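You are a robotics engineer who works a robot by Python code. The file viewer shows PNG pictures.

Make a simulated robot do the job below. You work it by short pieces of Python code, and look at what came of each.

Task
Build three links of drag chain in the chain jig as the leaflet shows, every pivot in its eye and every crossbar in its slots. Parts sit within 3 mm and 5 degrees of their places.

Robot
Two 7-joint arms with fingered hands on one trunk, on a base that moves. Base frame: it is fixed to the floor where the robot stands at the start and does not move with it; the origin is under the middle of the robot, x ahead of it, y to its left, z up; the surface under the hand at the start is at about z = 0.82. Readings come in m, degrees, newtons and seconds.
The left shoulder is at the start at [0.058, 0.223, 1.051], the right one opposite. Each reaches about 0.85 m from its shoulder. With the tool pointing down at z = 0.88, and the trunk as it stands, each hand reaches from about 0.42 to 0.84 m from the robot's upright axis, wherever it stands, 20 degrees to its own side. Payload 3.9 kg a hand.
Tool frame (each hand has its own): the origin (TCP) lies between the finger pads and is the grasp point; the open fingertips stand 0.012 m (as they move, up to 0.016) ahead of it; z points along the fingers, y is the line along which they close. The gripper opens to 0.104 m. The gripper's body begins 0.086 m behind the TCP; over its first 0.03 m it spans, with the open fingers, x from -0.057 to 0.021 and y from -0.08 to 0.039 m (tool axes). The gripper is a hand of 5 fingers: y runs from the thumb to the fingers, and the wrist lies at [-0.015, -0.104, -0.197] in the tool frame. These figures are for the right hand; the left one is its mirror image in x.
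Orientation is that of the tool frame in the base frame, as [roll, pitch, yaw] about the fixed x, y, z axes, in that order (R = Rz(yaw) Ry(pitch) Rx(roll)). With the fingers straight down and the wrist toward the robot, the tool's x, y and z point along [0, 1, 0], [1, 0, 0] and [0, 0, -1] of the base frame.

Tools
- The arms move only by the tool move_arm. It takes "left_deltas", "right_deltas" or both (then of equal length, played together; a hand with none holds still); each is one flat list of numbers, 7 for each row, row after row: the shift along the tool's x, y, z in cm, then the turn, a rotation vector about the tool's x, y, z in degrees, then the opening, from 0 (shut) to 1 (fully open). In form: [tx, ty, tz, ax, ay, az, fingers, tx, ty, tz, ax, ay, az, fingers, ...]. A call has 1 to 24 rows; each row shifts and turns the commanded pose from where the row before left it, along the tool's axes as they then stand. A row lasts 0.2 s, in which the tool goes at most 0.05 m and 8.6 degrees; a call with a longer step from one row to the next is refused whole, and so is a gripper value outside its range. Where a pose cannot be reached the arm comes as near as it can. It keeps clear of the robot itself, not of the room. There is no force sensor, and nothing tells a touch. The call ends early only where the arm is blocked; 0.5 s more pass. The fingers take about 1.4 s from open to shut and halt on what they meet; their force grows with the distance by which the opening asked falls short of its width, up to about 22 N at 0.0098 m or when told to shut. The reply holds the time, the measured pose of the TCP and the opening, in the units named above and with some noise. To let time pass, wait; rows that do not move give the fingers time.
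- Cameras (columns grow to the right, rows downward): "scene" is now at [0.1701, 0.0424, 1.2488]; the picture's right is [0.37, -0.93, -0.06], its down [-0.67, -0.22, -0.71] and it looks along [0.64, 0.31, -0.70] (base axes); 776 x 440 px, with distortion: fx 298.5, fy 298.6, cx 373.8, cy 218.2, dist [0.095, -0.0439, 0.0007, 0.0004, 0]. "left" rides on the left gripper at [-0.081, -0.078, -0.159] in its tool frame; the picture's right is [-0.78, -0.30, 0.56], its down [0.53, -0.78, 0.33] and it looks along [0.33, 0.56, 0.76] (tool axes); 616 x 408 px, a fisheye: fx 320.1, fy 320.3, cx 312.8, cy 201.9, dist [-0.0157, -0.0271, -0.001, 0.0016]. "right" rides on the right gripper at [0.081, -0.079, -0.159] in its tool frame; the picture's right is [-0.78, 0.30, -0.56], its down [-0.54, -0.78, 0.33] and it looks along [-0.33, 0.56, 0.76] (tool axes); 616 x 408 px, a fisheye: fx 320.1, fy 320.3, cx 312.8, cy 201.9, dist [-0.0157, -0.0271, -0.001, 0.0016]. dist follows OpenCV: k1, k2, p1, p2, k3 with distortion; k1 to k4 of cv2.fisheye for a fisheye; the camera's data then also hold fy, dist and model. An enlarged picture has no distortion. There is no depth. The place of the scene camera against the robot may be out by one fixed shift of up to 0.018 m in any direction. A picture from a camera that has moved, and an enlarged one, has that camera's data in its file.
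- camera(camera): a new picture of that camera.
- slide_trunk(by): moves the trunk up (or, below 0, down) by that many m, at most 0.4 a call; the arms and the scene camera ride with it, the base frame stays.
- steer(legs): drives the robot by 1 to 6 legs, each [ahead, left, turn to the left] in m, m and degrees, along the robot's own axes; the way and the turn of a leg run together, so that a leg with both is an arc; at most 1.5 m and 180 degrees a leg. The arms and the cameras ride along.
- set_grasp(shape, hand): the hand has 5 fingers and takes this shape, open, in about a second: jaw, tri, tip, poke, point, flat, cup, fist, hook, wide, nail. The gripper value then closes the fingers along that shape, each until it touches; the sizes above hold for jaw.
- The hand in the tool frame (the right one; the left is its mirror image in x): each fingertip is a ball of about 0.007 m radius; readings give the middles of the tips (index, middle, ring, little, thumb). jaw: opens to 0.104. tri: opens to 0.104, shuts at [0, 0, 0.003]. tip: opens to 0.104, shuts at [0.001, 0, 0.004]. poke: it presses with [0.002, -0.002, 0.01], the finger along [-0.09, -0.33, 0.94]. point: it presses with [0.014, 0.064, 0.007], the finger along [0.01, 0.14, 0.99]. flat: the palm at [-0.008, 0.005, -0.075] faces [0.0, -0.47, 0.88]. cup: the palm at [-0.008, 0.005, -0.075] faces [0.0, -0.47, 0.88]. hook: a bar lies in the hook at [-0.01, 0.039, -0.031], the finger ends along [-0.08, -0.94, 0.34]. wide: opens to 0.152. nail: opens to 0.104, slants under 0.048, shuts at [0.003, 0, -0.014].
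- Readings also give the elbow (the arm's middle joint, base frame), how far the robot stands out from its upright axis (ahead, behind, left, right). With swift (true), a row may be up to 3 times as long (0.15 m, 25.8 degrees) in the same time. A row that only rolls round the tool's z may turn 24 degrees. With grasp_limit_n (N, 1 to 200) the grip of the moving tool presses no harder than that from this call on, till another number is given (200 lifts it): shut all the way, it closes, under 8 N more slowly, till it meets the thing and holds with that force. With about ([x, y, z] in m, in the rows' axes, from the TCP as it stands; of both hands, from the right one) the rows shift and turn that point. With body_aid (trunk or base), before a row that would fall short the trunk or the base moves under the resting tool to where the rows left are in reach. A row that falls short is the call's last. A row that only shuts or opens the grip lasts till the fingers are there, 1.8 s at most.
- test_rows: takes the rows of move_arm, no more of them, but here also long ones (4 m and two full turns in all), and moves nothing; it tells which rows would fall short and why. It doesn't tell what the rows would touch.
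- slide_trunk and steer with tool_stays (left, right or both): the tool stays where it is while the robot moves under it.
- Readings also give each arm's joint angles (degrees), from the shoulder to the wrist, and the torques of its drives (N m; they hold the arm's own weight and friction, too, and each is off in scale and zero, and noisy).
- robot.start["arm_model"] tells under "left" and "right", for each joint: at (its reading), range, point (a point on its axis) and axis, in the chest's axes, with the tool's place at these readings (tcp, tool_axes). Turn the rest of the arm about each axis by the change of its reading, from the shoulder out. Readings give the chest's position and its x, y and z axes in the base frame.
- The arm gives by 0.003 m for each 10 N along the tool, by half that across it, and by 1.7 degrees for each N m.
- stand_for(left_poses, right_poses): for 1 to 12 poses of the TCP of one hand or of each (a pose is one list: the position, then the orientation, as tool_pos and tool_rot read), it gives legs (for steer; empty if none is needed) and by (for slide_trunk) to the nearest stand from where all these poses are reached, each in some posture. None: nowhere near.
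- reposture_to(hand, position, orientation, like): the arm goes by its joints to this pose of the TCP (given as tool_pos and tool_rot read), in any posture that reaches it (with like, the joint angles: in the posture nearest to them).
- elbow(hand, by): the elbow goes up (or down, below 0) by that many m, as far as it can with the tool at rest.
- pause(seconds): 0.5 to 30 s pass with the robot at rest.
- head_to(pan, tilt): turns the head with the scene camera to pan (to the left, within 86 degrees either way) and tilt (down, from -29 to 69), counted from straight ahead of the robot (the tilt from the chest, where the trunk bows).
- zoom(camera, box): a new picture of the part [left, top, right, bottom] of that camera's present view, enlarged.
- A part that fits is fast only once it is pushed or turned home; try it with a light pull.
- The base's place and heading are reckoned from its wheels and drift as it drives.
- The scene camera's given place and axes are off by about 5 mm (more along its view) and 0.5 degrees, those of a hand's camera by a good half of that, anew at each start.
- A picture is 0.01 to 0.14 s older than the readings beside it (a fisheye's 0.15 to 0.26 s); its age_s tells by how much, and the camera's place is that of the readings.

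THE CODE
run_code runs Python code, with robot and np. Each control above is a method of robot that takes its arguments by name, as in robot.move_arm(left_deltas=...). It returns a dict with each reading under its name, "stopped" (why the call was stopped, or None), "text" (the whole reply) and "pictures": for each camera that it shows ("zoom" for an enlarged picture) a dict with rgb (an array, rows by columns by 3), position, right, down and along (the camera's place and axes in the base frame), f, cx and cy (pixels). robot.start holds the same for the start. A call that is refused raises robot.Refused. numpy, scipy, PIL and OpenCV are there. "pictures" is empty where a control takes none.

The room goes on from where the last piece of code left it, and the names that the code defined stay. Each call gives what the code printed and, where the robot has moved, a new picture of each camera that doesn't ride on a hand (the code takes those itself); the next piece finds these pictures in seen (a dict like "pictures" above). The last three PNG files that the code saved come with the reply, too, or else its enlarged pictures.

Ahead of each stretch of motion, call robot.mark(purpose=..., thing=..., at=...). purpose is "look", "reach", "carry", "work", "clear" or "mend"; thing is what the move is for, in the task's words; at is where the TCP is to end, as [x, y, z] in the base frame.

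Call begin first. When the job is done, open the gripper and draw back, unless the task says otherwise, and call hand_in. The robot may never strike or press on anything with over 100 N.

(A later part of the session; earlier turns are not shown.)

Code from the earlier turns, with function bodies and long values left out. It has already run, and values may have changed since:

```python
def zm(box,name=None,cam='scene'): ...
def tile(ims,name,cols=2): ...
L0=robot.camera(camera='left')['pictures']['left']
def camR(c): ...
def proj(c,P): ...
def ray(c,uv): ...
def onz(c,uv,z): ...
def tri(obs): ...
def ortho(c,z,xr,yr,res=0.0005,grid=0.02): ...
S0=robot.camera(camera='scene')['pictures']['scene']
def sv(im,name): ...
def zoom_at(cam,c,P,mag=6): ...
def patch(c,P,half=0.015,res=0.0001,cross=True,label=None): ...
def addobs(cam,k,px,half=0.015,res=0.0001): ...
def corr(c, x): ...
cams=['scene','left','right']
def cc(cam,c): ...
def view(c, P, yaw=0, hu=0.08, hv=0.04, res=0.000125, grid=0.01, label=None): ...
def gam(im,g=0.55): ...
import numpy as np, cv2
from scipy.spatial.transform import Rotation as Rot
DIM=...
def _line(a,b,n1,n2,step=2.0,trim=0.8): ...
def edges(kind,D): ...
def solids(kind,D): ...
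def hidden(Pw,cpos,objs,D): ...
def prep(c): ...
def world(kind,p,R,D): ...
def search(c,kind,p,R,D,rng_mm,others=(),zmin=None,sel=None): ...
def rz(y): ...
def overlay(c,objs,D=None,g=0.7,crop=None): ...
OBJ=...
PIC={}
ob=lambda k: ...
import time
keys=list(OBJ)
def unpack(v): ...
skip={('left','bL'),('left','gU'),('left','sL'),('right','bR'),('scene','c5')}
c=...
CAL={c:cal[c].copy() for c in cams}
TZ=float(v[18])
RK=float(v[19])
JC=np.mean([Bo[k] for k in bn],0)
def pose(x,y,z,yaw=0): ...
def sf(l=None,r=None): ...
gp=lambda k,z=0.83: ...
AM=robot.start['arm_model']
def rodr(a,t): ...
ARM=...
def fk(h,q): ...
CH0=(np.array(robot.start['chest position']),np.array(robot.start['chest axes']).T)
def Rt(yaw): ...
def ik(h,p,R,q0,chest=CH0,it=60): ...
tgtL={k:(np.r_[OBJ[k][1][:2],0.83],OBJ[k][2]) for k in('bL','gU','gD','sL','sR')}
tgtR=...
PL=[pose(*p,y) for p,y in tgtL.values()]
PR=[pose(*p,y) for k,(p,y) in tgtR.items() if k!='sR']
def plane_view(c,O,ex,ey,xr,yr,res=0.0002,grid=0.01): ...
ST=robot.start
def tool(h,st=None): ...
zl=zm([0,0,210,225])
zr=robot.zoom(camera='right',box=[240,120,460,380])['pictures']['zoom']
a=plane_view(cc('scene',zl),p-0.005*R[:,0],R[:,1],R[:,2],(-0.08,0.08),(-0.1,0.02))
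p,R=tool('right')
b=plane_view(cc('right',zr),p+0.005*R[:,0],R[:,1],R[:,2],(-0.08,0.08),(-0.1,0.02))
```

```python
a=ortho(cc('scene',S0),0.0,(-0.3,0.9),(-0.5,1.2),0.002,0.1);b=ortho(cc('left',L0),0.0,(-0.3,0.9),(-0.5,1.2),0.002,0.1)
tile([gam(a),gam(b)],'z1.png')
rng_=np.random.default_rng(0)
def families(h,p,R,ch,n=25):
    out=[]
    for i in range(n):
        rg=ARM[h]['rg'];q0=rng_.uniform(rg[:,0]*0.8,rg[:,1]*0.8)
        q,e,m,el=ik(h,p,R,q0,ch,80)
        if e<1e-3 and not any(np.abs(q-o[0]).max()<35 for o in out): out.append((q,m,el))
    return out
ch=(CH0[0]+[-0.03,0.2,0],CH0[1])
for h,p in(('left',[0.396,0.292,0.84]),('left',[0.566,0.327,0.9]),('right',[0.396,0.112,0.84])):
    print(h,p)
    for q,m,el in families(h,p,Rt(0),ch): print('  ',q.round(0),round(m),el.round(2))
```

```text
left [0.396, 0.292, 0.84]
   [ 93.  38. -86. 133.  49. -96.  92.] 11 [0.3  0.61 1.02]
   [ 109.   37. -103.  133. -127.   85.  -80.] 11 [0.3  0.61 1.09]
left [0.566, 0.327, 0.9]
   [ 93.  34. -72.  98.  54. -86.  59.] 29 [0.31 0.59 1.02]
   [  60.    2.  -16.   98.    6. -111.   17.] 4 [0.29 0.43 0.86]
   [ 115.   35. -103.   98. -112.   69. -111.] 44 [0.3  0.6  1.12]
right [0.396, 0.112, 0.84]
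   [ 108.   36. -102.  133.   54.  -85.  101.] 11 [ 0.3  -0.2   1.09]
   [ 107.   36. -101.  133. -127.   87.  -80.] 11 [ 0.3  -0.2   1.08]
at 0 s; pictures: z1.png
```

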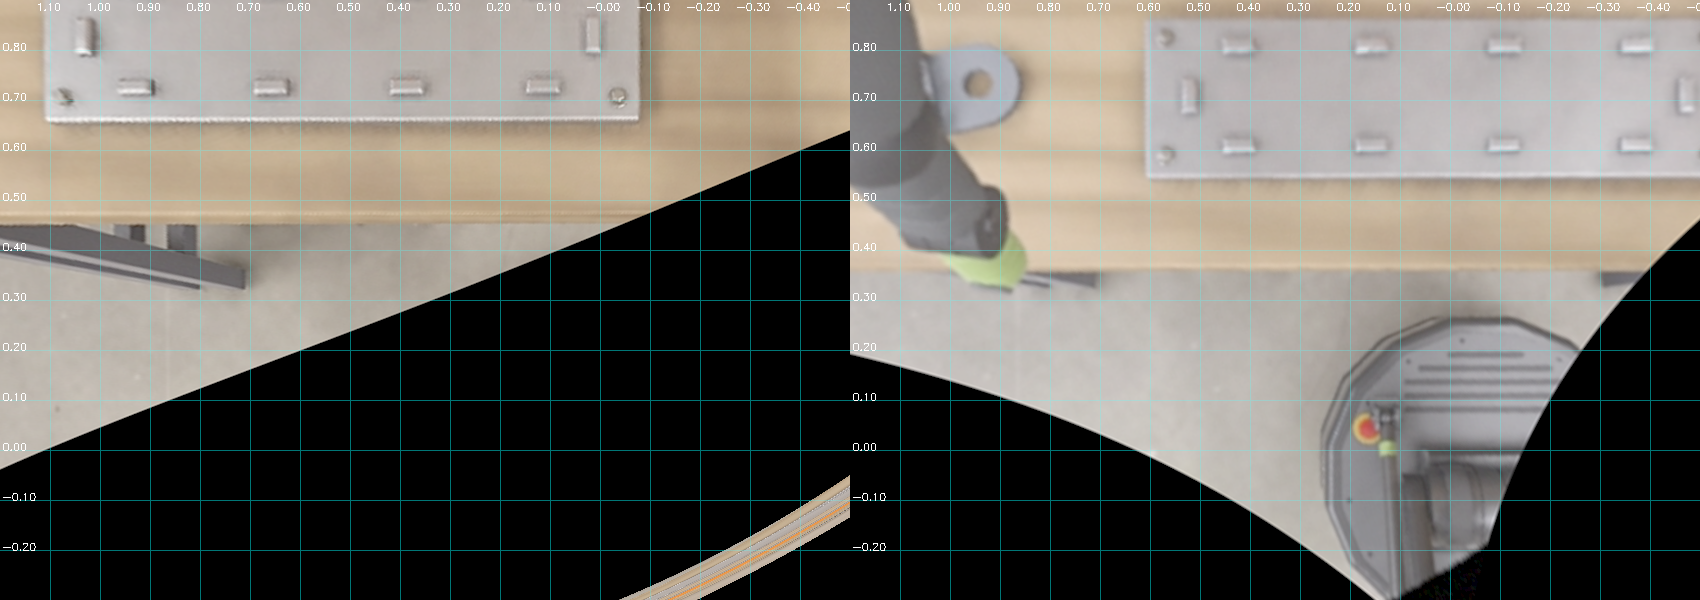

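```python
def upd(r):
    global ST
    ST=r
    if r.get('stopped'): print('STOPPED',r['stopped'])
    return r
robot.mark(purpose='reach',thing='chain jig and the two black plates with pivots up',at=[0.38,0.278,1.086])
r=upd(robot.steer(legs=[[-0.05,0.2,0]]))
r=upd(robot.head_to(pan=0,tilt=40))
r=upd(robot.set_grasp(shape='tri',hand='right'))
r=upd(robot.set_grasp(shape='tri',hand='left'))
print(r['text'])
r=robot.camera(camera='left');print(r.keys())
```

```text
t: 5.5
left_tool_pos: [0.2614, 0.5721, 1.1037]
left_tool_rot: [-179.9, 0.2, 90.2]
left_finger_gap: 0.1021
left_shape: tri
left_fingertips: [[-0.0086, 0.0586, 0.0034], [0.0093, 0.0595, 0.004], [0.0261, -0.0066, -0.0526], [0.0365, -0.0094, -0.0566], [-0.0005, -0.0588, 0.0021]]
left_joint angles: [54.5, 119.0, -3.1, 123.5, 117.3, -79.1, 28.0]
left_joint torques: [0.99, 6.44, 4.8, -3.74, -0.38, 0.55, -0.04]
left_elbow: [-0.0902, 0.71, 1.1783]
right_tool_pos: [0.3797, 0.2777, 1.0869]
right_tool_rot: [-179.9, 0.1, 90.0]
right_finger_gap: 0.1021
right_shape: tri
right_fingertips: [[0.0089, 0.058, 0.0022], [-0.0088, 0.0596, 0.0042], [-0.0248, -0.0069, -0.0548], [-0.036, -0.008, -0.0624], [0.0001, -0.0601, 0.002]]
right_joint angles: [129.0, 5.2, -77.0, 95.2, -96.5, 102.9, -91.6]
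right_joint torques: [14.25, 2.72, 5.36, -2.08, -0.7, -0.06, -0.04]
right_elbow: [0.2913, -0.033, 1.2167]
trunk travel left (down, up): [-0.175, 0.216]
robot x, y, heading: [-0.0512, 0.1997, -0.0]
stands out: [0.505, 0.424, 0.591, 0.288]
chest position: [-0.0311, 0.2005, 1.0569]
chest axes: [[0.986, 0.001, -0.1669], [-0.0013, 1.0, -0.002], [0.1669, 0.0022, 0.986]]
head pan, tilt: [0.1, 40.0]
dict_keys(['stopped', 'text', 'taken', 'pictures'])
at 5 s; pictures: scene
```

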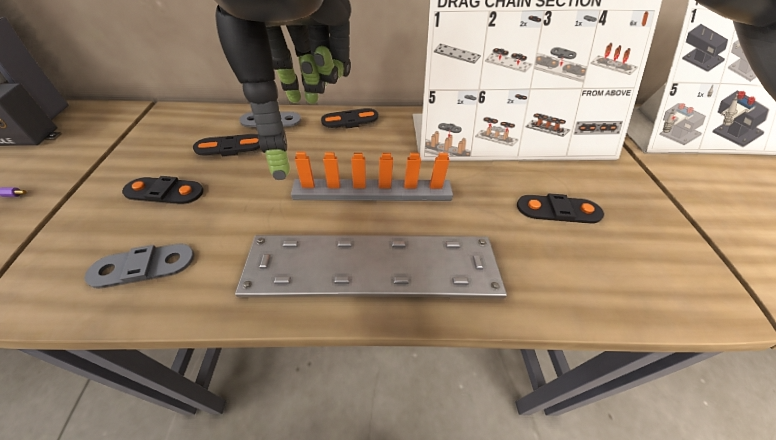

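```python
src2=r'''
def measure(c,kind,p,R,others=(),zmin=None,sel=None,rngs=(3,1.5,0.8,0.5),prior=(0.004,0.004,0.002,0.01,0.01,0.03),D=None):
    """c: corrected picture. Fits the part; returns pose in the camera frame with its covariance."""
    D=D or DIM;E=edges(kind,D)[:,:3]/1000;prep(c);x=np.zeros(6);pr=np.array(prior)
    def ps(x): return p+x[:3],Rot.from_rotvec(x[3:]).as_matrix()@R
    for g in rngs:
        idx,uv,n,w,ppm=search(c,kind,*ps(x),D,g,others,zmin,sel)
        if len(idx)<12: return None
        def f(x):
            q,Q=ps(x);return ((proj(c,E[idx]@Q.T+q)-uv)*n).sum(1)
        sg=max(0.5,g*ppm*0.25)
        for it in range(5):
            r=f(x);J=np.stack([(f(x+np.eye(6)[i]*1e-5)-r)/1e-5 for i in range(6)],1)
            W=w**2/(1+(r/sg)**2)**2/(1.5*sg)**2
            Hm=J.T@(J*W[:,None]);x=x-np.linalg.solve(Hm+np.diag(1/pr**2),J.T@(W*r)+x/pr**2)
    r=f(x);Hm=Hm+np.diag(1/np.array([.05,.05,.05,.5,.5,.5])**2)
    xm=x-np.linalg.solve(Hm,J.T@(W*r));q,Q=ps(xm);Rc=camR(c);B=np.kron(np.eye(2),Rc)
    pc=Rc@(q-c['position']);Cv=B@np.linalg.inv(Hm)@B.T
    Cv[:3,:3]+=np.eye(3)*0.00008**2+np.outer(pc,pc)*(0.004 if kind=='bar' else 0.002)**2;Cv[3:,3:]+=np.eye(3)*np.radians(0.15)**2
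    return dict(pc=pc,Rc=Rc@Q,L=np.linalg.cholesky(np.linalg.inv(Cv)).T,n=len(idx),inl=float(np.mean(abs(r)<1.2)),med=float(np.median(abs(r))),fit=ps(x),kind=kind)
def mres(m,cpos,Rc,p,R):
    return m['L']@np.r_[Rc@(p-cpos)-m['pc'],cv2.Rodrigues(Rc@R@m['Rc'].T)[0].ravel()]
def yawof(R): return float(np.degrees(np.arctan2(R[1,0],R[0,0])))
def tiltof(R): return np.degrees(R[:2,2]).round(2)
def offs(c,o):
    """reported frame -> map frame; o = dx, dy, dyaw (rad) about the jig centre"""
    d=dict(c);Q=rz(np.degrees(o[2]));d['position']=Q@(c['position']-JC)+JC+[o[0],o[1],0]
    for k in('right','down','along'): d[k]=Q@c[k]
    return d
'''
exec(src2)
A=np.array([np.r_[(c:=robot.camera(camera='right')['pictures']['right'])['position'],c['along']] for i in range(6)]);print(A.std(0))
A=np.array([np.r_[(c:=robot.camera(camera='scene')['pictures']['scene'])['position'],c['along']] for i in range(6)]);print(A.std(0),A.mean(0))
C1={c:robot.camera(camera=c)['pictures'][c] for c in cams}
tile([C1['left']['rgb'],C1['right']['rgb']],'z1.png')
MS=[]
t0=time.time()
for (cam,k),c in PIC.items():
    if (cam,k) in skip: continue
    prep(c);m=measure(cc(cam,c),*ob(k),[ob(j) for j in keys if j!=k and j[0]=='c'],zmin=RK-1e-4 if k[0]=='c' else None,rngs=(0.8,0.5))
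    if m: m.update(cam=cam,obj=k,stand=0,shot=cam+'0',pos=c['position'],R=camR(c));MS.append(m)
print(time.time()-t0,[(m['cam'],m['obj'],round(m['inl'],2)) for m in MS])
```

```text
[0. 0. 0. 0. 0. 0.]
[0. 0. 0. 0. 0. 0.] [ 0.1237  0.2018  1.241   0.6478  0.0006 -0.7618]
2.3437068462371826 [('scene', 'bR', 0.93), ('scene', 'bL', 0.98), ('scene', 'gU', 0.98), ('scene', 'gD', 0.98), ('scene', 'sL', 0.98), ('scene', 'sR', 0.98), ('scene', 'c1', 0.99), ('scene', 'c2', 1.0), ('scene', 'c3', 1.0), ('scene', 'c4', 0.99), ('scene', 'c6', 0.96), ('left', 'bR', 0.99), ('left', 'gD', 0.99), ('left', 'sR', 0.96), ('left', 'c1', 0.95), ('left', 'c2', 0.96), ('left', 'c3', 1.0), ('left', 'c4', 1.0), ('left', 'c5', 1.0), ('left', 'c6', 1.0), ('right', 'bL', 0.97), ('right', 'gD', 1.0), ('right', 'sL', 0.99), ('right', 'sR', 0.99), ('right', 'c1', 1.0), ('right', 'c2', 1.0), ('right', 'c3', 0.99), ('right', 'c4', 0.96), ('right', 'c5', 0.96), ('right', 'c6', 1.0)]
at 5 s; pictures: z1.png
```

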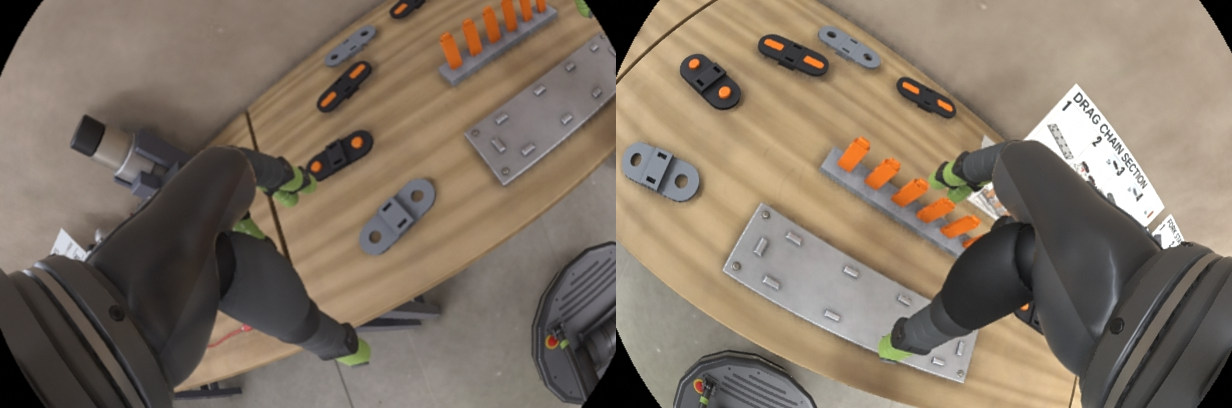

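```python
OFF={0:np.zeros(3),1:np.zeros(3)};STAND=1
SC={'scene0':CAL['scene'].copy(),'scene1':CAL['scene'].copy()};SCK='scene1'
def cc(cam,c): return offs(corr(c,SC[SCK] if cam=='scene' else CAL[cam]),OFF[STAND])
def zoom_obj(cam,full,kind,p,R,pad=1.15,pts=None):
    cm=cc(cam,full);H,W=cm['rgb'].shape[:2]
    P=world(kind,p,R,DIM)[0] if pts is None else np.array(pts)
    if (((P-cm['position'])@camR(cm)[2])<0.02).any(): return None
    uv=proj(cm,P);lo=uv.min(0);hi=uv.max(0);m=(lo+hi)/2;h=np.maximum((hi-lo)/2*pad+2,14)
    if not(5<m[0]<W-5 and 5<m[1]<H-5): return None
    b=[max(m[0]-h[0],0),max(m[1]-h[1],0),min(m[0]+h[0],W),min(m[1]+h[1],H)]
    try: return robot.zoom(camera=cam,box=[int(round(x)) for x in b])['pictures']['zoom']
    except Exception as e: print('zoom',e);return None
NS=[0]
def shoot(cam,ks,rngs=(3,1.5,0.8,0.5),keep=True,show=None,mininl=0.6,prior=(0.004,0.004,0.002,0.01,0.01,0.03),verbose=True):
    full=robot.camera(camera=cam)['pictures'][cam];NS[0]+=1;out={};ims=[]
    for k in ks:
        z=zoom_obj(cam,full,*ob(k))
        if z is None: continue
        prep(z);c=cc(cam,z);oth=[ob(j) for j in OBJ if j!=k and np.linalg.norm(OBJ[j][1]-OBJ[k][1])<0.2]
        m=measure(c,*ob(k),oth,zmin=OBJ[k][1][2]-1e-4 if OBJ[k][0]=='bar' else None,rngs=rngs,prior=prior)
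        if m is None: continue
        m.update(cam=cam,obj=k,stand=STAND,shot=SCK if cam=='scene' else cam+str(NS[0]),pos=z['position'],R=camR(z));out[k]=m
        q,Q=m['fit']
        if verbose: print(cam,k,'n',m['n'],'inl %.2f'%m['inl'],'d',((q-OBJ[k][1])*1000).round(1),'dyaw %.2f'%(yawof(Q)-OBJ[k][2]),tiltof(Q))
        if keep and m['inl']>mininl: MS.append(m)
        ims.append(cv2.resize(i:=overlay(c,[(OBJ[k][0],q,Q)]),None,fx=500/max(i.shape[:2]),fy=500/max(i.shape[:2]),interpolation=cv2.INTER_AREA))
    if show and ims: tile(ims,show,3)
    return out
o=shoot('right',['bL','gU','gD','sL','sR','c1','c2','c3'],rngs=(5,3,1.5,0.8,0.5),show='z1.png')
o=shoot('left',['bL','gU','gD','sL','c1','c2','c3'],rngs=(5,3,1.5,0.8,0.5))
o=shoot('scene',['bR','bL','gU','sR','c1','c2','c3','c4','c5','c6'],rngs=(8,5,3,1.5,0.8,0.5),show='z2.png')
```

```text
right bL n 236 inl 0.96 d [-0.6  3.9 -0.5] dyaw 0.17 [-0.06 -0.01]
right gU n 262 inl 0.99 d [-0.2  4.1 -1. ] dyaw 0.16 [0.16 0.07]
right gD n 231 inl 0.98 d [-0.7  4.1 -0.2] dyaw 0.23 [-0.08 -0.07]
right sL n 183 inl 0.99 d [-0.7  4.  -0.2] dyaw -0.08 [0.05 0.14]
right sR n 183 inl 0.96 d [ 0.5  4.4 -0.8] dyaw 0.10 [-0.04 -0.03]
right c1 n 55 inl 0.96 d [-0.3  3.7 -0.1] dyaw 0.67 [-0.08  0.08]
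right c2 n 88 inl 0.99 d [-0.2  4.1  0. ] dyaw 0.05 [-0.1  -0.02]
right c3 n 72 inl 0.99 d [ 0.8  3.7 -1.3] dyaw -0.22 [-0.01 -0.09]
left bL n 228 inl 0.96 d [-1.8  1.9  1.4] dyaw 0.21 [-0.05 -0.04]
left gU n 260 inl 0.88 d [-1.   2.   0.8] dyaw 0.28 [-0.06 -0.14]
left gD n 232 inl 0.93 d [-0.6  2.8  0.5] dyaw 0.33 [-0.25 -0.08]
left sL n 182 inl 0.91 d [-0.8  2.5  0.6] dyaw -0.02 [0.09 0.05]
left c1 n 73 inl 1.00 d [ 0.9  1.5 -0.6] dyaw 0.52 [ 0.09 -0.13]
left c2 n 73 inl 0.99 d [ 1.   1.3 -0.7] dyaw -0.16 [ 0.13 -0.16]
left c3 n 73 inl 0.99 d [ 1.3  1.1 -0.8] dyaw 0.16 [ 0.08 -0.12]
scene bR n 239 inl 0.92 d [-0.6 -0.6 -0.2] dyaw 0.26 [-0.09 -0.02]
scene bL n 238 inl 0.96 d [-3.2 -1.8  0.2] dyaw 0.17 [-0.1   0.01]
scene gU n 264 inl 0.94 d [-2.6 -1.8  0.2] dyaw 0.11 [-0.17  0.14]
scene sR n 184 inl 0.88 d [-0.7 -0.1 -1. ] dyaw 0.19 [-0.19 -0.08]
scene c1 n 74 inl 1.00 d [-2.1 -1.1 -0.2] dyaw 0.53 [ 0.06 -0.01]
scene c2 n 88 inl 0.98 d [-3.2 -1.1  1.1] dyaw -0.25 [-0.2  -0.09]
scene c3 n 45 inl 0.96 d [-1.2 -0.6 -0.4] dyaw 0.06 [-0.1  -0.16]
scene c4 n 45 inl 0.96 d [-1.1 -1.  -0.3] dyaw 0.33 [-0.08  0.1 ]
scene c5 n 88 inl 0.98 d [-2.2 -0.6  0.6] dyaw 0.39 [-0.07  0.01]
scene c6 n 74 inl 1.00 d [-0.9 -0.7 -0.4] dyaw -0.13 [ 0.01 -0.02]
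at 5 s; pictures: z1.png, z2.png
```

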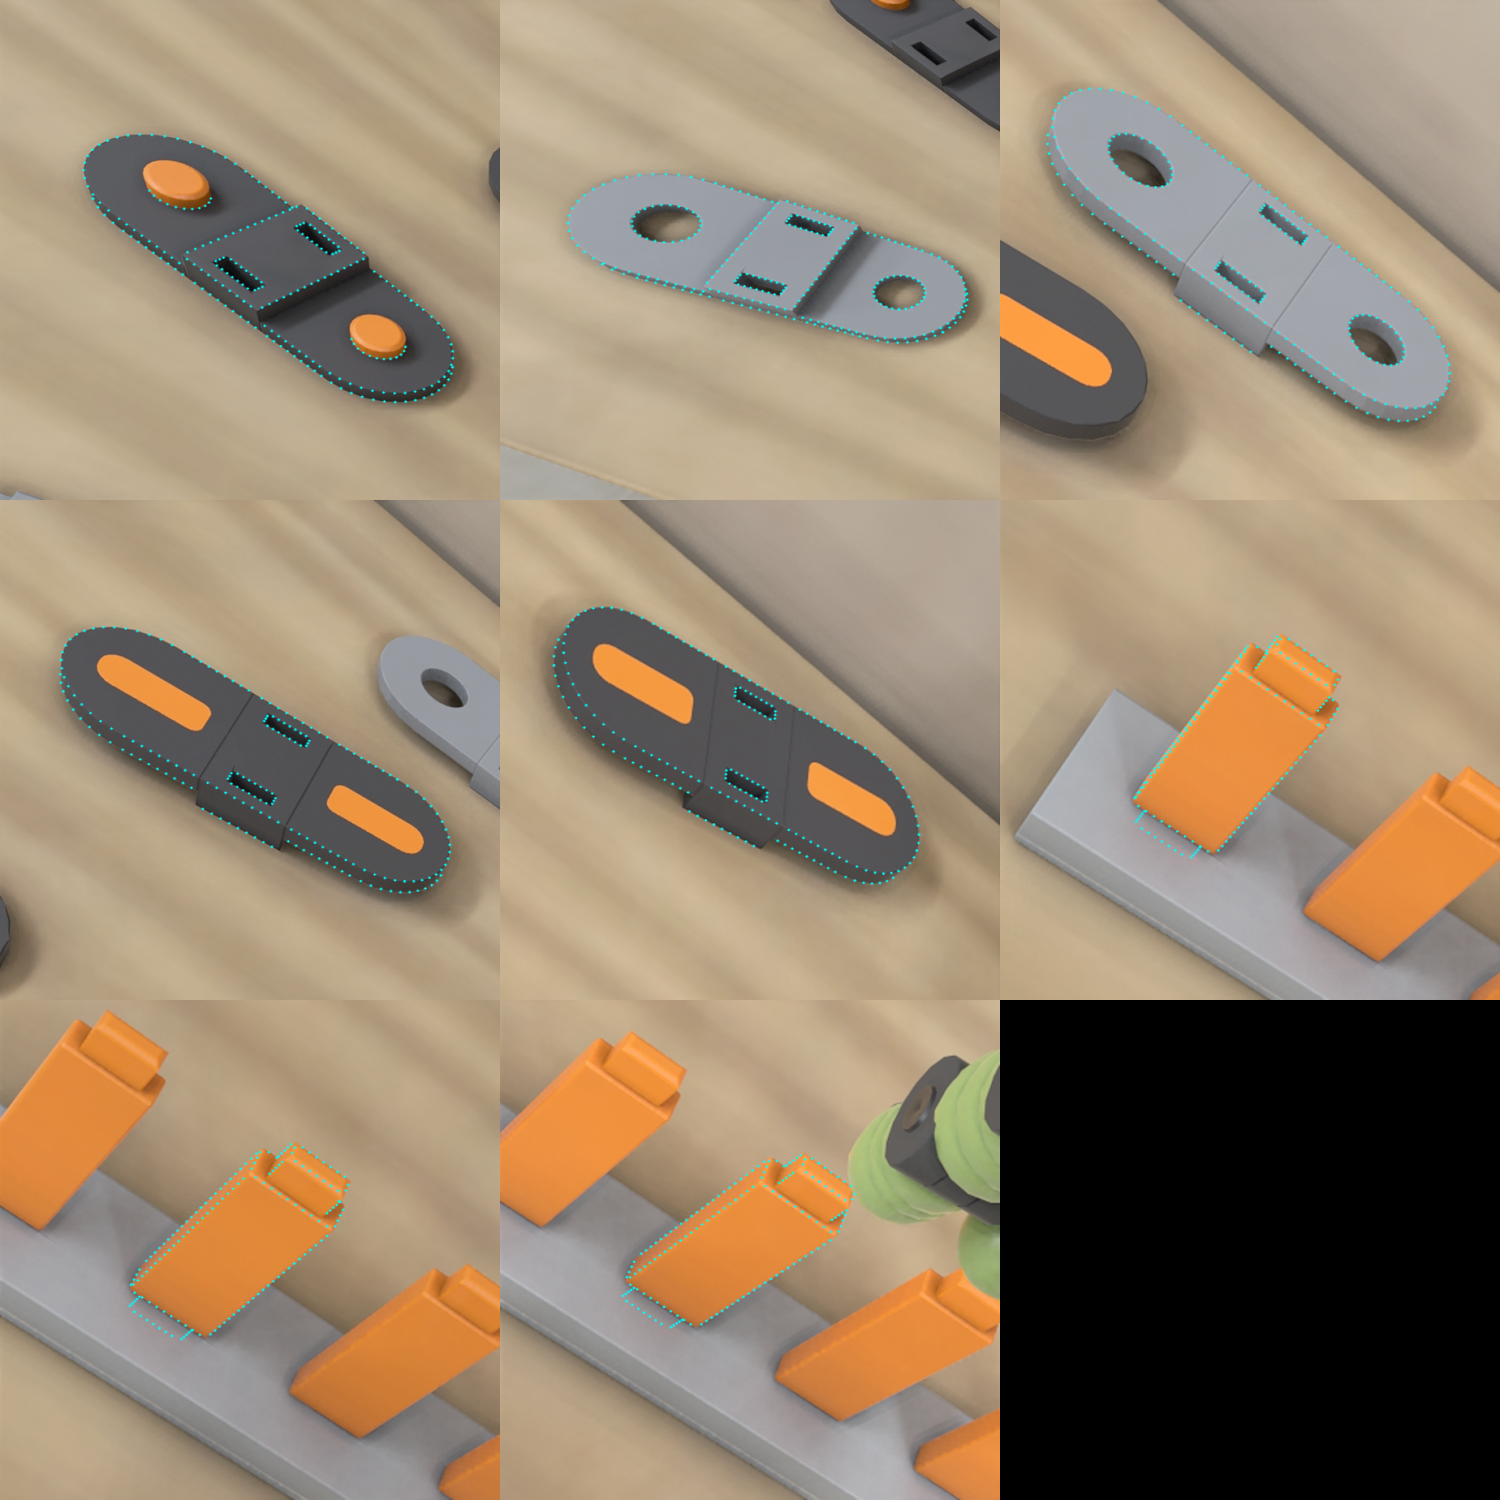

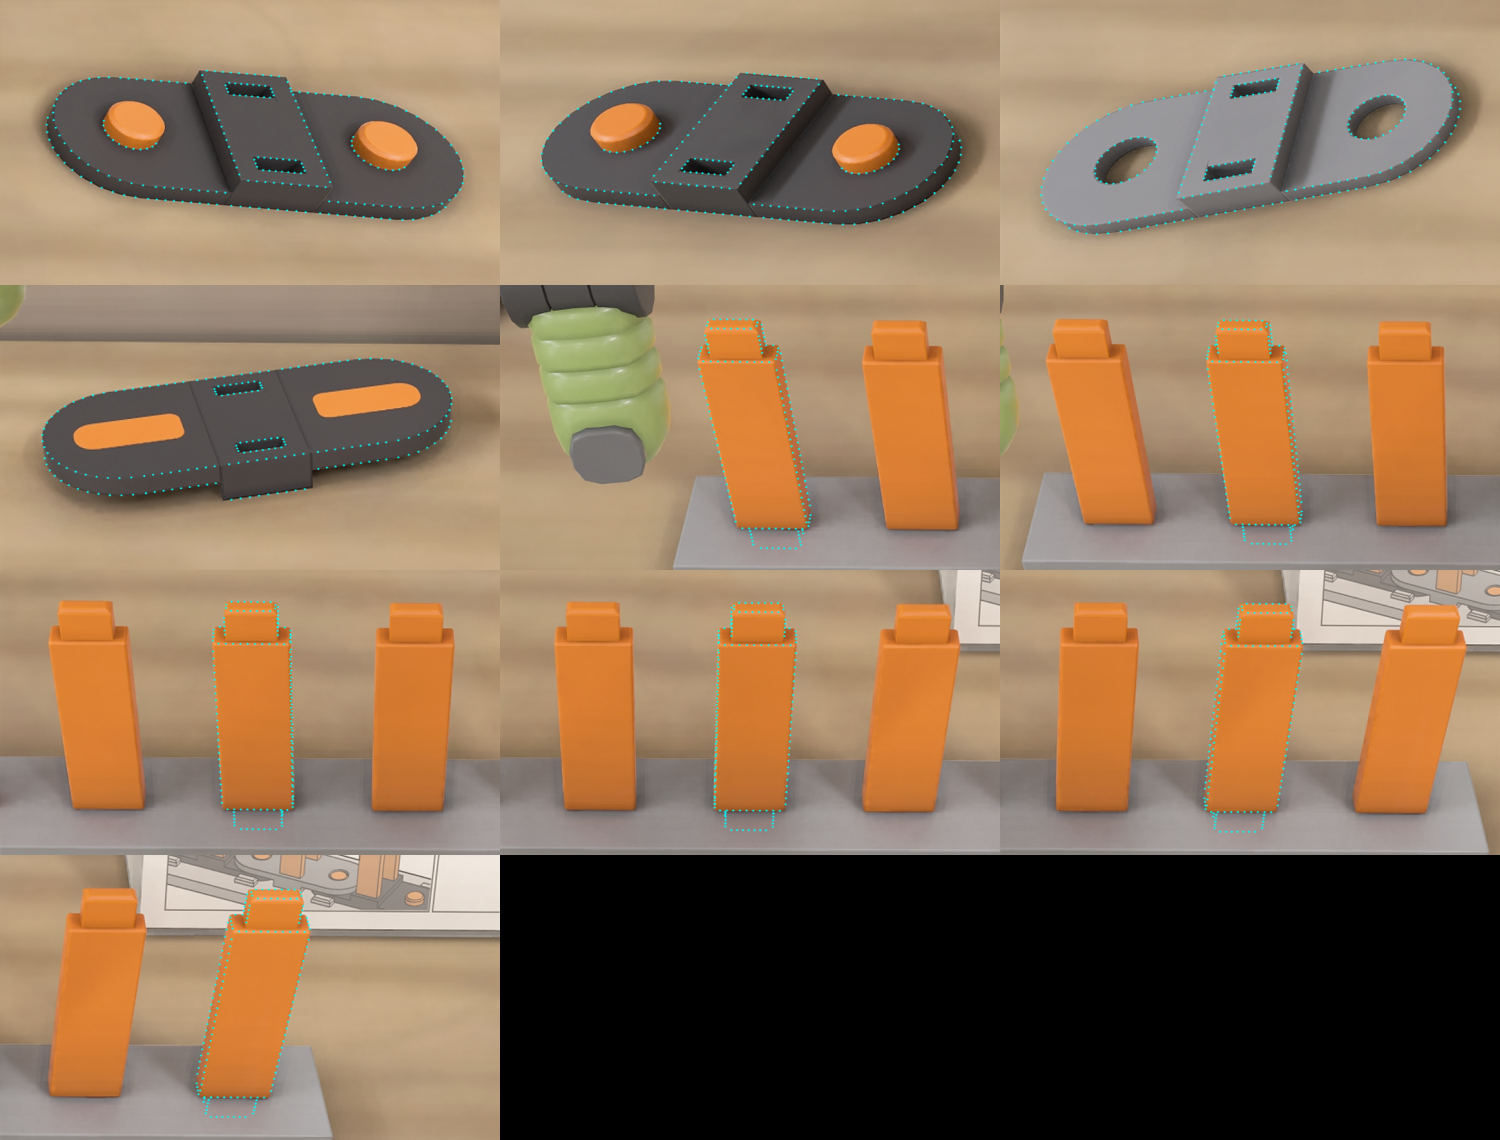

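```python
LM=dict(OBJ);ZG={k:('rack' if k[0]=='c' else 'table') for k in LM}
from scipy.sparse import lil_matrix
def ba(verbose=True,iters=3):
    global TZ,RK
    var={}
    for h in('left','right'): var['cal',h]=CAL[h].copy()
    for k in SC: var['sc',k]=SC[k].copy()
    for k in OFF:
        if k: var['off',k]=OFF[k].copy()
    for k in LM: var['xy',k]=np.r_[LM[k][1][:2],np.radians(LM[k][2])];var['z',ZG[k]]=LM[k][1][2:].copy()
    for m in MS:
        if m['cam']!='scene': var['sh',m['shot']]=SH.get(m['shot'],np.zeros(6)).copy()
    F=[]
    for m in MS:
        ks=[('sc',m['shot'])] if m['cam']=='scene' else [('cal',m['cam']),('sh',m['shot'])]
        nk=len(ks);ks+=[('xy',m['obj']),('z',ZG[m['obj']])]+([('off',m['stand'])] if m['stand'] else [])
        def f(*a,m=m,nk=nk):
            x=sum(a[:nk]);pos=m['pos']+m['R'].T@x[:3];R=cv2.Rodrigues(x[3:])[0].T@m['R']
            if m['stand']: o=a[-1];Q=cv2.Rodrigues(np.array([0,0,o[2]]))[0];pos=Q@(pos-JC)+JC+[o[0],o[1],0];R=R@Q.T
            xy=a[nk];return mres(m,pos,R,np.r_[xy[:2],a[nk+1]],cv2.Rodrigues(np.array([0,0,xy[2]]))[0])
        F.append((ks,f,True))
    sg=lambda a,b:np.r_[[a]*3,[np.radians(b)]*3]
    for k in var:
        if k[0]=='cal': F.append(([k],lambda x:x/sg(0.002,0.3),False))
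        if k[0]=='sh': F.append(([k],lambda x:x/sg(0.0004,0.08),False))
        if k[0]=='sc': F.append(([k],lambda x:x/sg(0.012,0.5),False))
        if k[0] in('xy','z','off'): F.append(([k],lambda x,x0=var[k].copy():(x-x0)/0.1,False))
    ix={};n=0
    for k in var: ix[k]=np.arange(n,n+len(var[k]));n+=len(var[k])
    for it in range(iters):
        Hm=np.zeros((n,n));g=np.zeros(n);chi=[]
        for ks,f,rob in F:
            a=[var[k] for k in ks];r=f(*a);J=[]
            for i,k in enumerate(ks):
                for j in range(len(a[i])):
                    b=list(a);b[i]=a[i].copy();b[i][j]+=1e-6;J.append((f(*b)-r)/1e-6)
            J=np.array(J).T;I=np.concatenate([ix[k] for k in ks]);w=1/np.sqrt(1+r@r/12) if rob else 1
            Hm[np.ix_(I,I)]+=w*J.T@J;g[I]+=w*J.T@r
            if rob: chi.append(r@r)
        d=-np.linalg.solve(Hm,g)
        for k in var: var[k]=var[k]+d[ix[k]]
    sd=np.sqrt(np.diag(np.linalg.inv(Hm)))
    for k,x in var.items():
        if k[0]=='cal': CAL[k[1]]=x
        if k[0]=='sc': SC[k[1]]=x
        if k[0]=='off': OFF[k[1]]=x
        if k[0]=='sh': SH[k[1]]=x
    for k in LM: LM[k][1]=np.r_[var['xy',k][:2],var['z',ZG[k]]];LM[k][2]=float(np.degrees(var['xy',k][2]))
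    TZ=float(var['z','table'][0]);RK=float(var['z','rack'][0])
    if verbose:
        print('chi2 med/max',np.median(chi).round(1),np.max(chi).round(1),'TZ %.4f RK %.4f'%(TZ,RK),'sdz',sd[ix['z','table']]*1000)
        for h in('left','right'): print(h,(CAL[h][:3]*1000).round(2),np.degrees(CAL[h][3:]).round(2),'sd',(sd[ix['cal',h]][:3]*1000).round(1))
        print('off',STAND,(OFF[STAND][:2]*1000).round(2),np.degrees(OFF[STAND][2]).round(3))
SH={}
t0=time.time();ba();print(time.time()-t0)
for k in OBJ: print(k,OBJ[k][1],round(OBJ[k][2],2))
S1=robot.camera(camera='scene')['pictures']['scene']
ims=[]
for y in(0.09,0.315):
    z=zoom_obj('scene',S1,None,None,None,1.05,pts=[[0.34,y-0.095,0.83],[0.455,y+0.095,0.83],[0.34,y+0.095,0.83]])
    ims.append(view(cc('scene',z),[JC[0],JC[1]+(0.1 if y>0.2 else -0.1),0.8285],0,0.1,0.06,0.000125))
sv(ims[0],'z1.png');sv(ims[1],'z2.png')
```

```text
chi2 med/max 1.4 4.8 TZ 0.8182 RK 0.8342 sdz [1.4325]
left [-0.27 -0.49 -0.26] [ 0.13 -0.28  0.13] sd [1.4 1.4 1.4]
right [-0.61  0.83 -0.18] [ 0.18 -0.09  0.21] sd [1.4 1.4 1.4]
off 1 [-0.19 -2.66] -0.197
0.28778553009033203
bR [ 0.5223 -0.1462  0.8182] -6.08
bL [0.5631 0.6034 0.8182] -6.23
gU [0.3962 0.5619 0.8182] 13.1
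gD [0.809  0.4537 0.8182] 3.66
sL [0.7042 0.5214 0.8182] 11.55
sR [0.823  0.259  0.8182] 15.13
c1 [0.5655 0.3268 0.8342] -0.31
c2 [0.5655 0.2768 0.8342] 0.04
c3 [0.5656 0.2268 0.8342] 0.07
c4 [0.5657 0.1767 0.8342] 0.23
c5 [0.5657 0.1267 0.8342] 0.36
c6 [0.5658 0.0767 0.8342] 0.42
at 5 s; pictures: z1.png, z2.png
```

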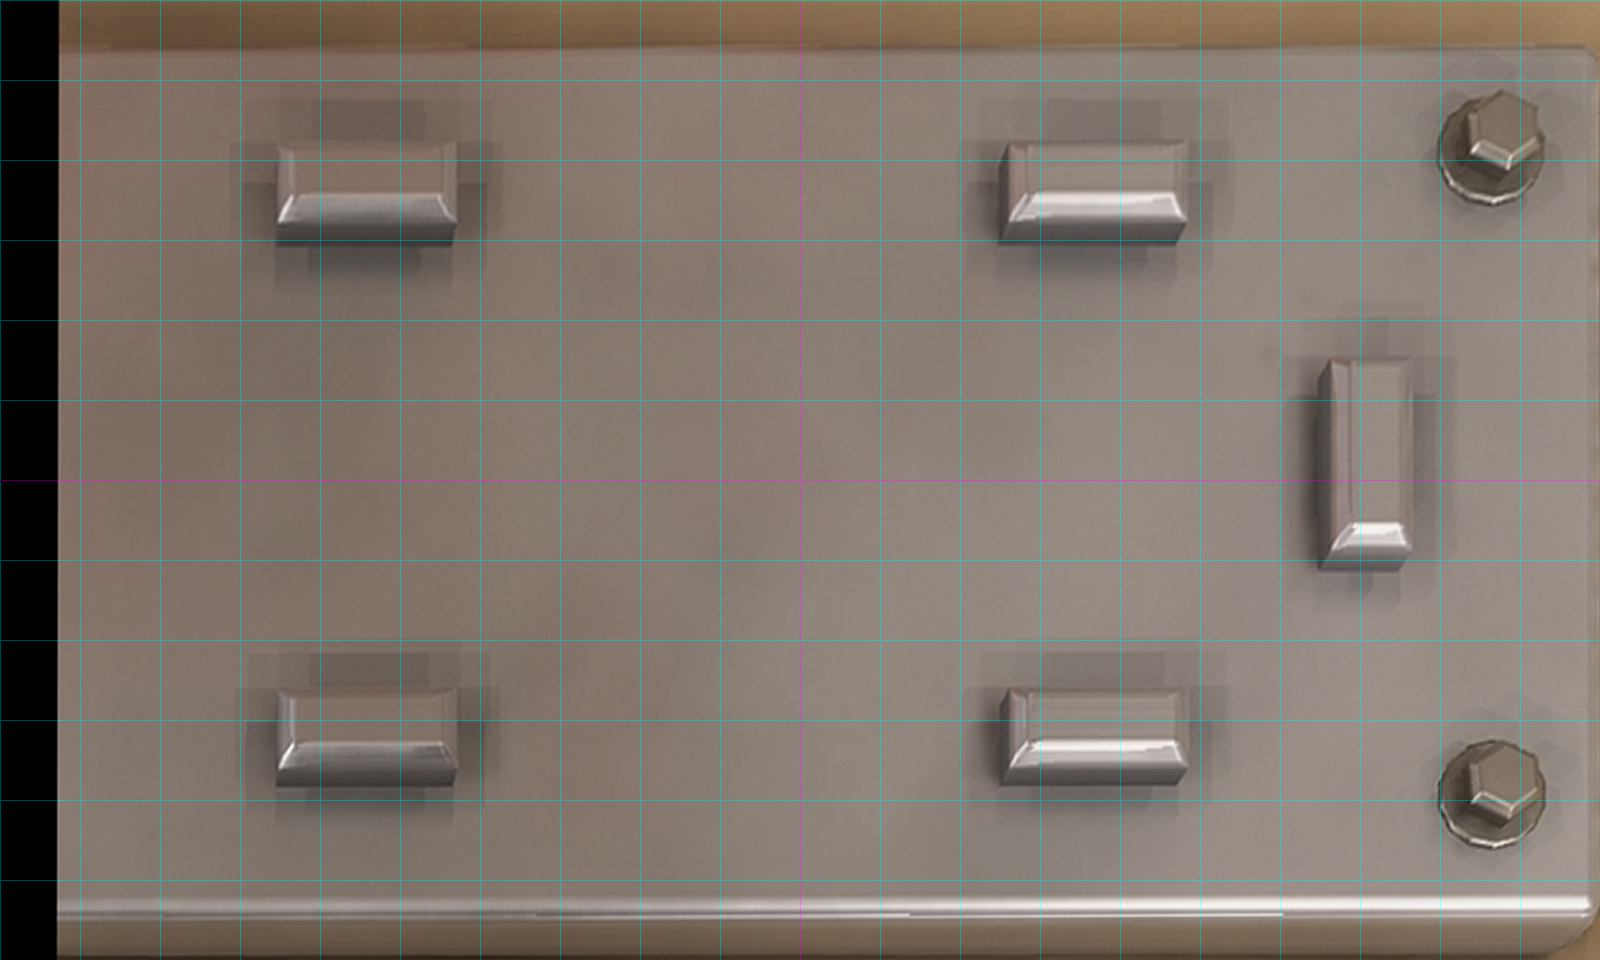

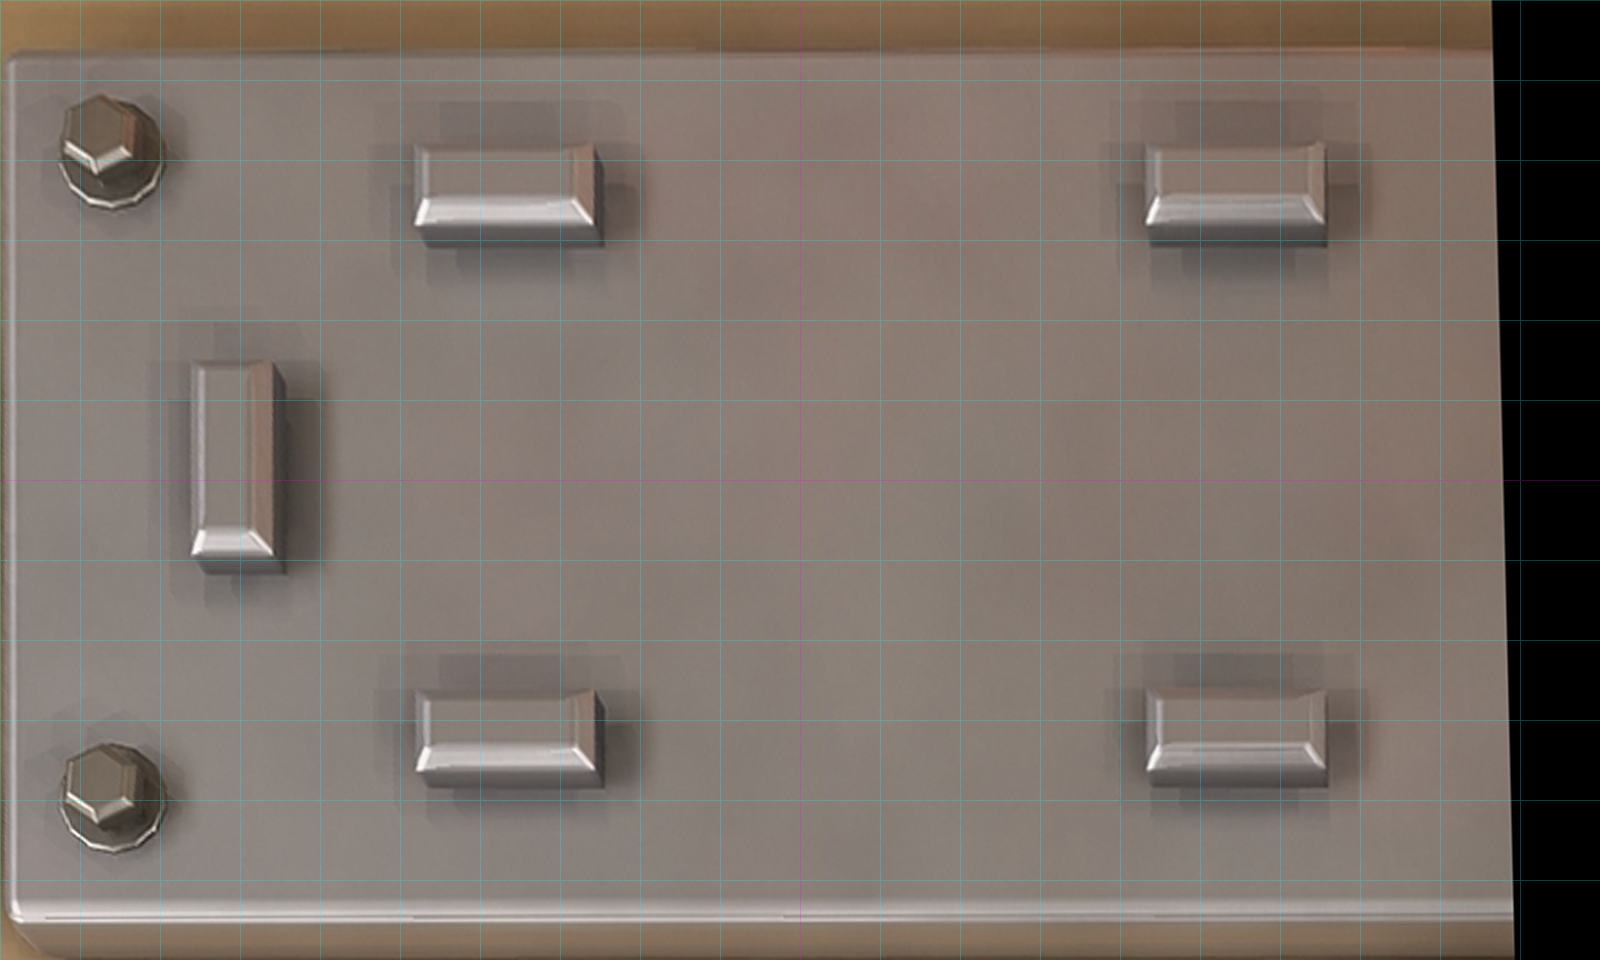

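```python
_edges0=edges;_solids0=solids
DIM.update(jh=2.8,jt=5.0,jc=2.3)
def bumps(kind):
    s=1 if kind=='jl' else -1
    return [(a*34,b*45,5,11) for a in(1,-1) for b in(1,-1)]+[(0,s*79,11,5)]
def edges(kind,D):
    if kind not in('jl','jr'): return _edges0(kind,D)
    E=[]
    for cx,cy,hx,hy in bumps(kind):
        for ax,s in((0,1),(0,-1),(1,1),(1,-1)):
            n=np.zeros(3);n[ax]=s;t=np.zeros(3);t[1-ax]=1;h=(hx,hy);N=9 if h[1-ax]>6 else 4
            for u in np.linspace(-1,1,N)*(h[1-ax]-1.2):
                b=np.array([cx,cy,0])+n*h[ax]+t*u
                E.append(np.r_[b,t,0,0,-1,n]);E.append(np.r_[b+[0,0,D['jh']],t,n,n])
    return np.array(E)
def solids(kind,D):
    if kind not in('jl','jr'): return _solids0(kind,D)
    return [('b',[cx-hx,cy-hy,0],[cx+hx,cy+hy,D['jh']]) for cx,cy,hx,hy in bumps(kind)]
for k,s in(('jl',1),('jr',-1)): LM[k]=OBJ[k]=[k,np.array([0.3955,0.2015+s*0.09,0.8302]),0.1];ZG[k]='jig'
o=shoot('scene',['jl','jr'],rngs=(1.0,0.7,0.5),show='z1.png');o=shoot('right',['jl'],rngs=(1.0,0.7,0.5),show='z2.png');o=shoot('left',['jl'],rngs=(1.0,0.7,0.5))
ba();print(OBJ['jl'],OBJ['jr'])
```

```text
scene jl n 113 inl 0.65 d [-0.2 -0.2  0.9] dyaw 0.06 [-0.04 -0.15]
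scene jr n 109 inl 0.72 d [ 1.7 -1.3 -2.5] dyaw -0.08 [0.34 0.13]
right jl n 96 inl 0.66 d [-0.3  0.4  1.8] dyaw -0.08 [-0.23  0.03]
left jl n 91 inl 0.48 d [-0.3  0.6  1.4] dyaw 0.03 [-0.46 -0.04]
chi2 med/max 1.4 14.1 TZ 0.8183 RK 0.8343 sdz [1.4317]
left [-0.32 -0.48 -0.3 ] [ 0.14 -0.28  0.13] sd [1.4 1.4 1.4]
right [-0.62  0.85 -0.11] [ 0.18 -0.09  0.21] sd [1.4 1.4 1.4]
off 1 [-0.11 -2.72] -0.189
['jl', array([0.3958, 0.2915, 0.8305]), 0.07541127808054146] ['jr', array([0.3955, 0.1108, 0.8305]), 0.08633951065725762]
at 5 s; pictures: z1.png, z2.png
```

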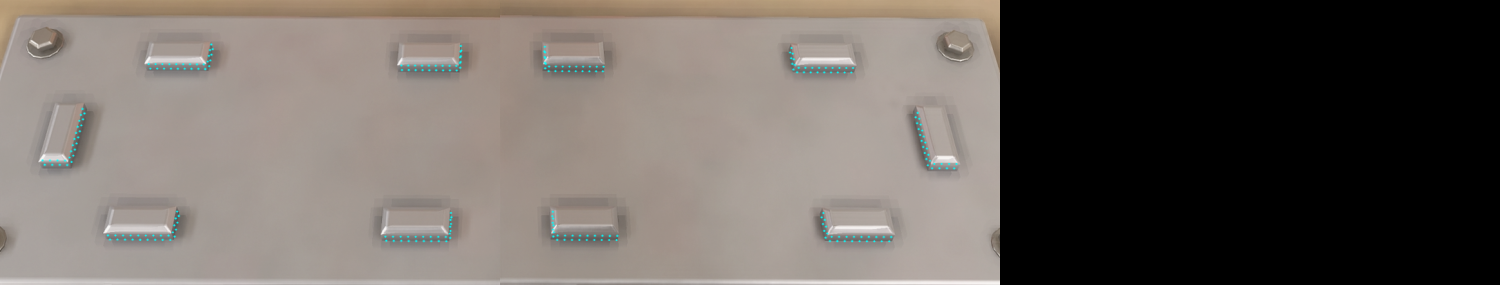

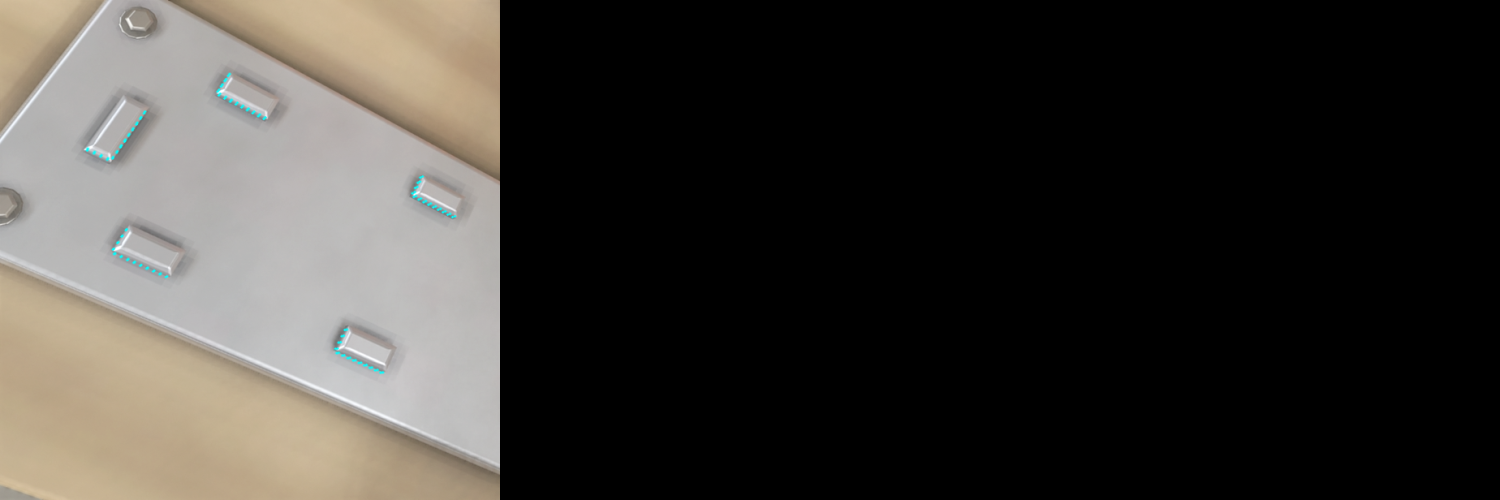

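```python
src3=r'''
from scipy.spatial.transform import Slerp
def to_rep(p,R=None):
    o=OFF[STAND];Q=rz(np.degrees(o[2]));q=Q.T@(np.asarray(p,float)-JC-[o[0],o[1],0])+JC
    return q if R is None else (q,Q.T@R)
def to_map(p,R):
    o=OFF[STAND];Q=rz(np.degrees(o[2]));return Q@(np.asarray(p,float)-JC)+JC+[o[0],o[1],0],Q@R
def cmd(h): return to_map(*CMD[h])
def meas(h): return to_map(*tool(h))
def rounded(W,rad):
    out=[W[0]]
    for i in range(1,len(W)-1):
        a,b,c=W[i-1],W[i],W[i+1];la=np.linalg.norm(b-a);lc=np.linalg.norm(c-b)
        r=rad[i-1] if hasattr(rad,'__len__') else rad
        ra=min(r,la*(0.75 if i==1 else 0.5));rc=min(r,lc*(0.75 if i==len(W)-2 else 0.5))
        p0=b+(a-b)*ra/max(la,1e-9);p1=b+(c-b)*rc/max(lc,1e-9)
        for t in np.linspace(0,1,12): out.append((1-t)**2*p0+2*t*(1-t)*b+t*t*p1)
    out.append(W[-1]);return np.array(out)
def plan(h,way,R1=None,grip=None,v=0.04,acc=0.012,rad=0.06,rot=(0.0,0.85),n=None,slow0=None,gat=0.0):
    """way: map points; returns the list of (p,R,grip) in the reported frame, one per row"""
    p0,R0=CMD[h];W=[p0]+[to_rep(w) for w in way];R1=R0 if R1 is None else to_rep(JC,R1)[1]
    P=rounded(W,rad);s=np.r_[0,np.cumsum(np.linalg.norm(np.diff(P,axis=0),axis=1))];Ls=max(s[-1],1e-9)
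    ss=np.linspace(0,Ls,400);vv=np.minimum(v,np.sqrt(2*acc*np.maximum(np.minimum(ss,Ls-ss),Ls/1600)))
    if slow0: vv=np.minimum(vv,slow0[1]+np.sqrt(2*acc*np.maximum(ss-slow0[0],0)))
    t=np.r_[0,np.cumsum(np.diff(ss)/(0.5*(vv[1:]+vv[:-1])))]
    ang=np.degrees(Rot.from_matrix(R0.T@R1).magnitude())
    N=n or max(int(np.ceil(t[-1])),int(np.ceil(ang/3.5/(rot[1]-rot[0]))),1)
    sk=np.interp(np.arange(1,N+1)/N*t[-1],t,ss);sl=Slerp([0,1],Rot.from_matrix([R0,R1]));out=[]
    for i,x in enumerate(sk):
        f=np.clip(((i+1)/N-rot[0])/(rot[1]-rot[0]),0,1);f=f*f*(3-2*f)
        out.append((np.array([np.interp(x,s,P[:,j]) for j in range(3)]),sl(f).as_matrix(),GR[h] if grip is None or x/Ls<gat else grip))
    return out
def rows(h,pl):
    p,R=CMD[h];o=[]
    for q,Q,g in pl:
        o+=list(R.T@(q-p)*100)+list(np.degrees(Rot.from_matrix(R.T@Q).as_rotvec()))+[g];p,R=q,Q
    return [float(x) for x in o]
def pad(pls):
    N=max(len(p) for p in pls.values());return {h:p+[p[-1]]*(N-len(p)) for h,p in pls.items()}
def test(**pls):
    pls=pad(pls);print({h:len(p) for h,p in pls.items()},robot.test_rows(**{h+'_deltas':rows(h,p) for h,p in pls.items()})['text'])
def run(kw=None,**pls):
    pls=pad(pls);N=len(next(iter(pls.values())))
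    for a in range(0,N,24):
        r=upd(robot.move_arm(**{h+'_deltas':rows(h,p[a:a+24]) for h,p in pls.items()},**(kw or {})))
        for h,p in pls.items(): q,Q,g=p[a:a+24][-1];CMD[h]=(q,Q);GR[h]=g
        if r.get('stopped'): print(r['text']);break
    for h in pls: rep(h)
    return r
def rep(h):
    p,R=tool(h);q,Q=CMD[h]
    print(h,'t',ST['t'],'at',meas(h)[0],'err mm',((p-q)*1000).round(1),'deg',np.degrees(Rot.from_matrix(R@Q.T).as_rotvec()).round(2),'gap',ST[h+'_finger_gap'],'q',np.round(ST[h+' joint angles' if h+' joint angles' in ST else h+'_joint angles']).astype(int))
    t=np.array(ST[h+'_fingertips']);print('   tips',(t[[0,1,4]]*1000).round(1).tolist(),'tq',ST[h+'_joint torques'])
def grip(h,g,**kw): return run(kw,**{h:[(CMD[h][0],CMD[h][1],g)]})
def mark(purpose,thing,p): robot.mark(purpose=purpose,thing=thing,at=[round(float(x),4) for x in to_rep(p)])
'''
exec(src3)
CMD={h:(tool(h)[0],Rt(0.05)) for h in('left','right')};GR={'left':1.0,'right':1.0}
up=lambda k,z:np.r_[OBJ[k][1][:2],z]
pr=plan('right',[up('bR',0.95),up('bR',0.865)],Rt(OBJ['bR'][2]),0.72,rad=0.12)
pl=plan('left',[up('bL',0.95),up('bL',0.865)],Rt(OBJ['bL'][2]),0.72,rad=0.12,n=len(pr))
test(left=pl,right=pr)
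```

```text
{'left': 17, 'right': 17} every row is in reach
left fingertips at the last pose, as now bent (base frame): [[0.619, 0.591, 0.863], [0.622, 0.608, 0.862], [0.558, 0.632, 0.918], [0.557, 0.643, 0.922], [0.503, 0.612, 0.864]]
right fingertips at the last pose, as now bent (base frame): [[0.581, -0.142, 0.863], [0.581, -0.16, 0.862], [0.513, -0.169, 0.921], [0.511, -0.18, 0.928], [0.463, -0.138, 0.864]]
at 5 s; pictures: scene
```

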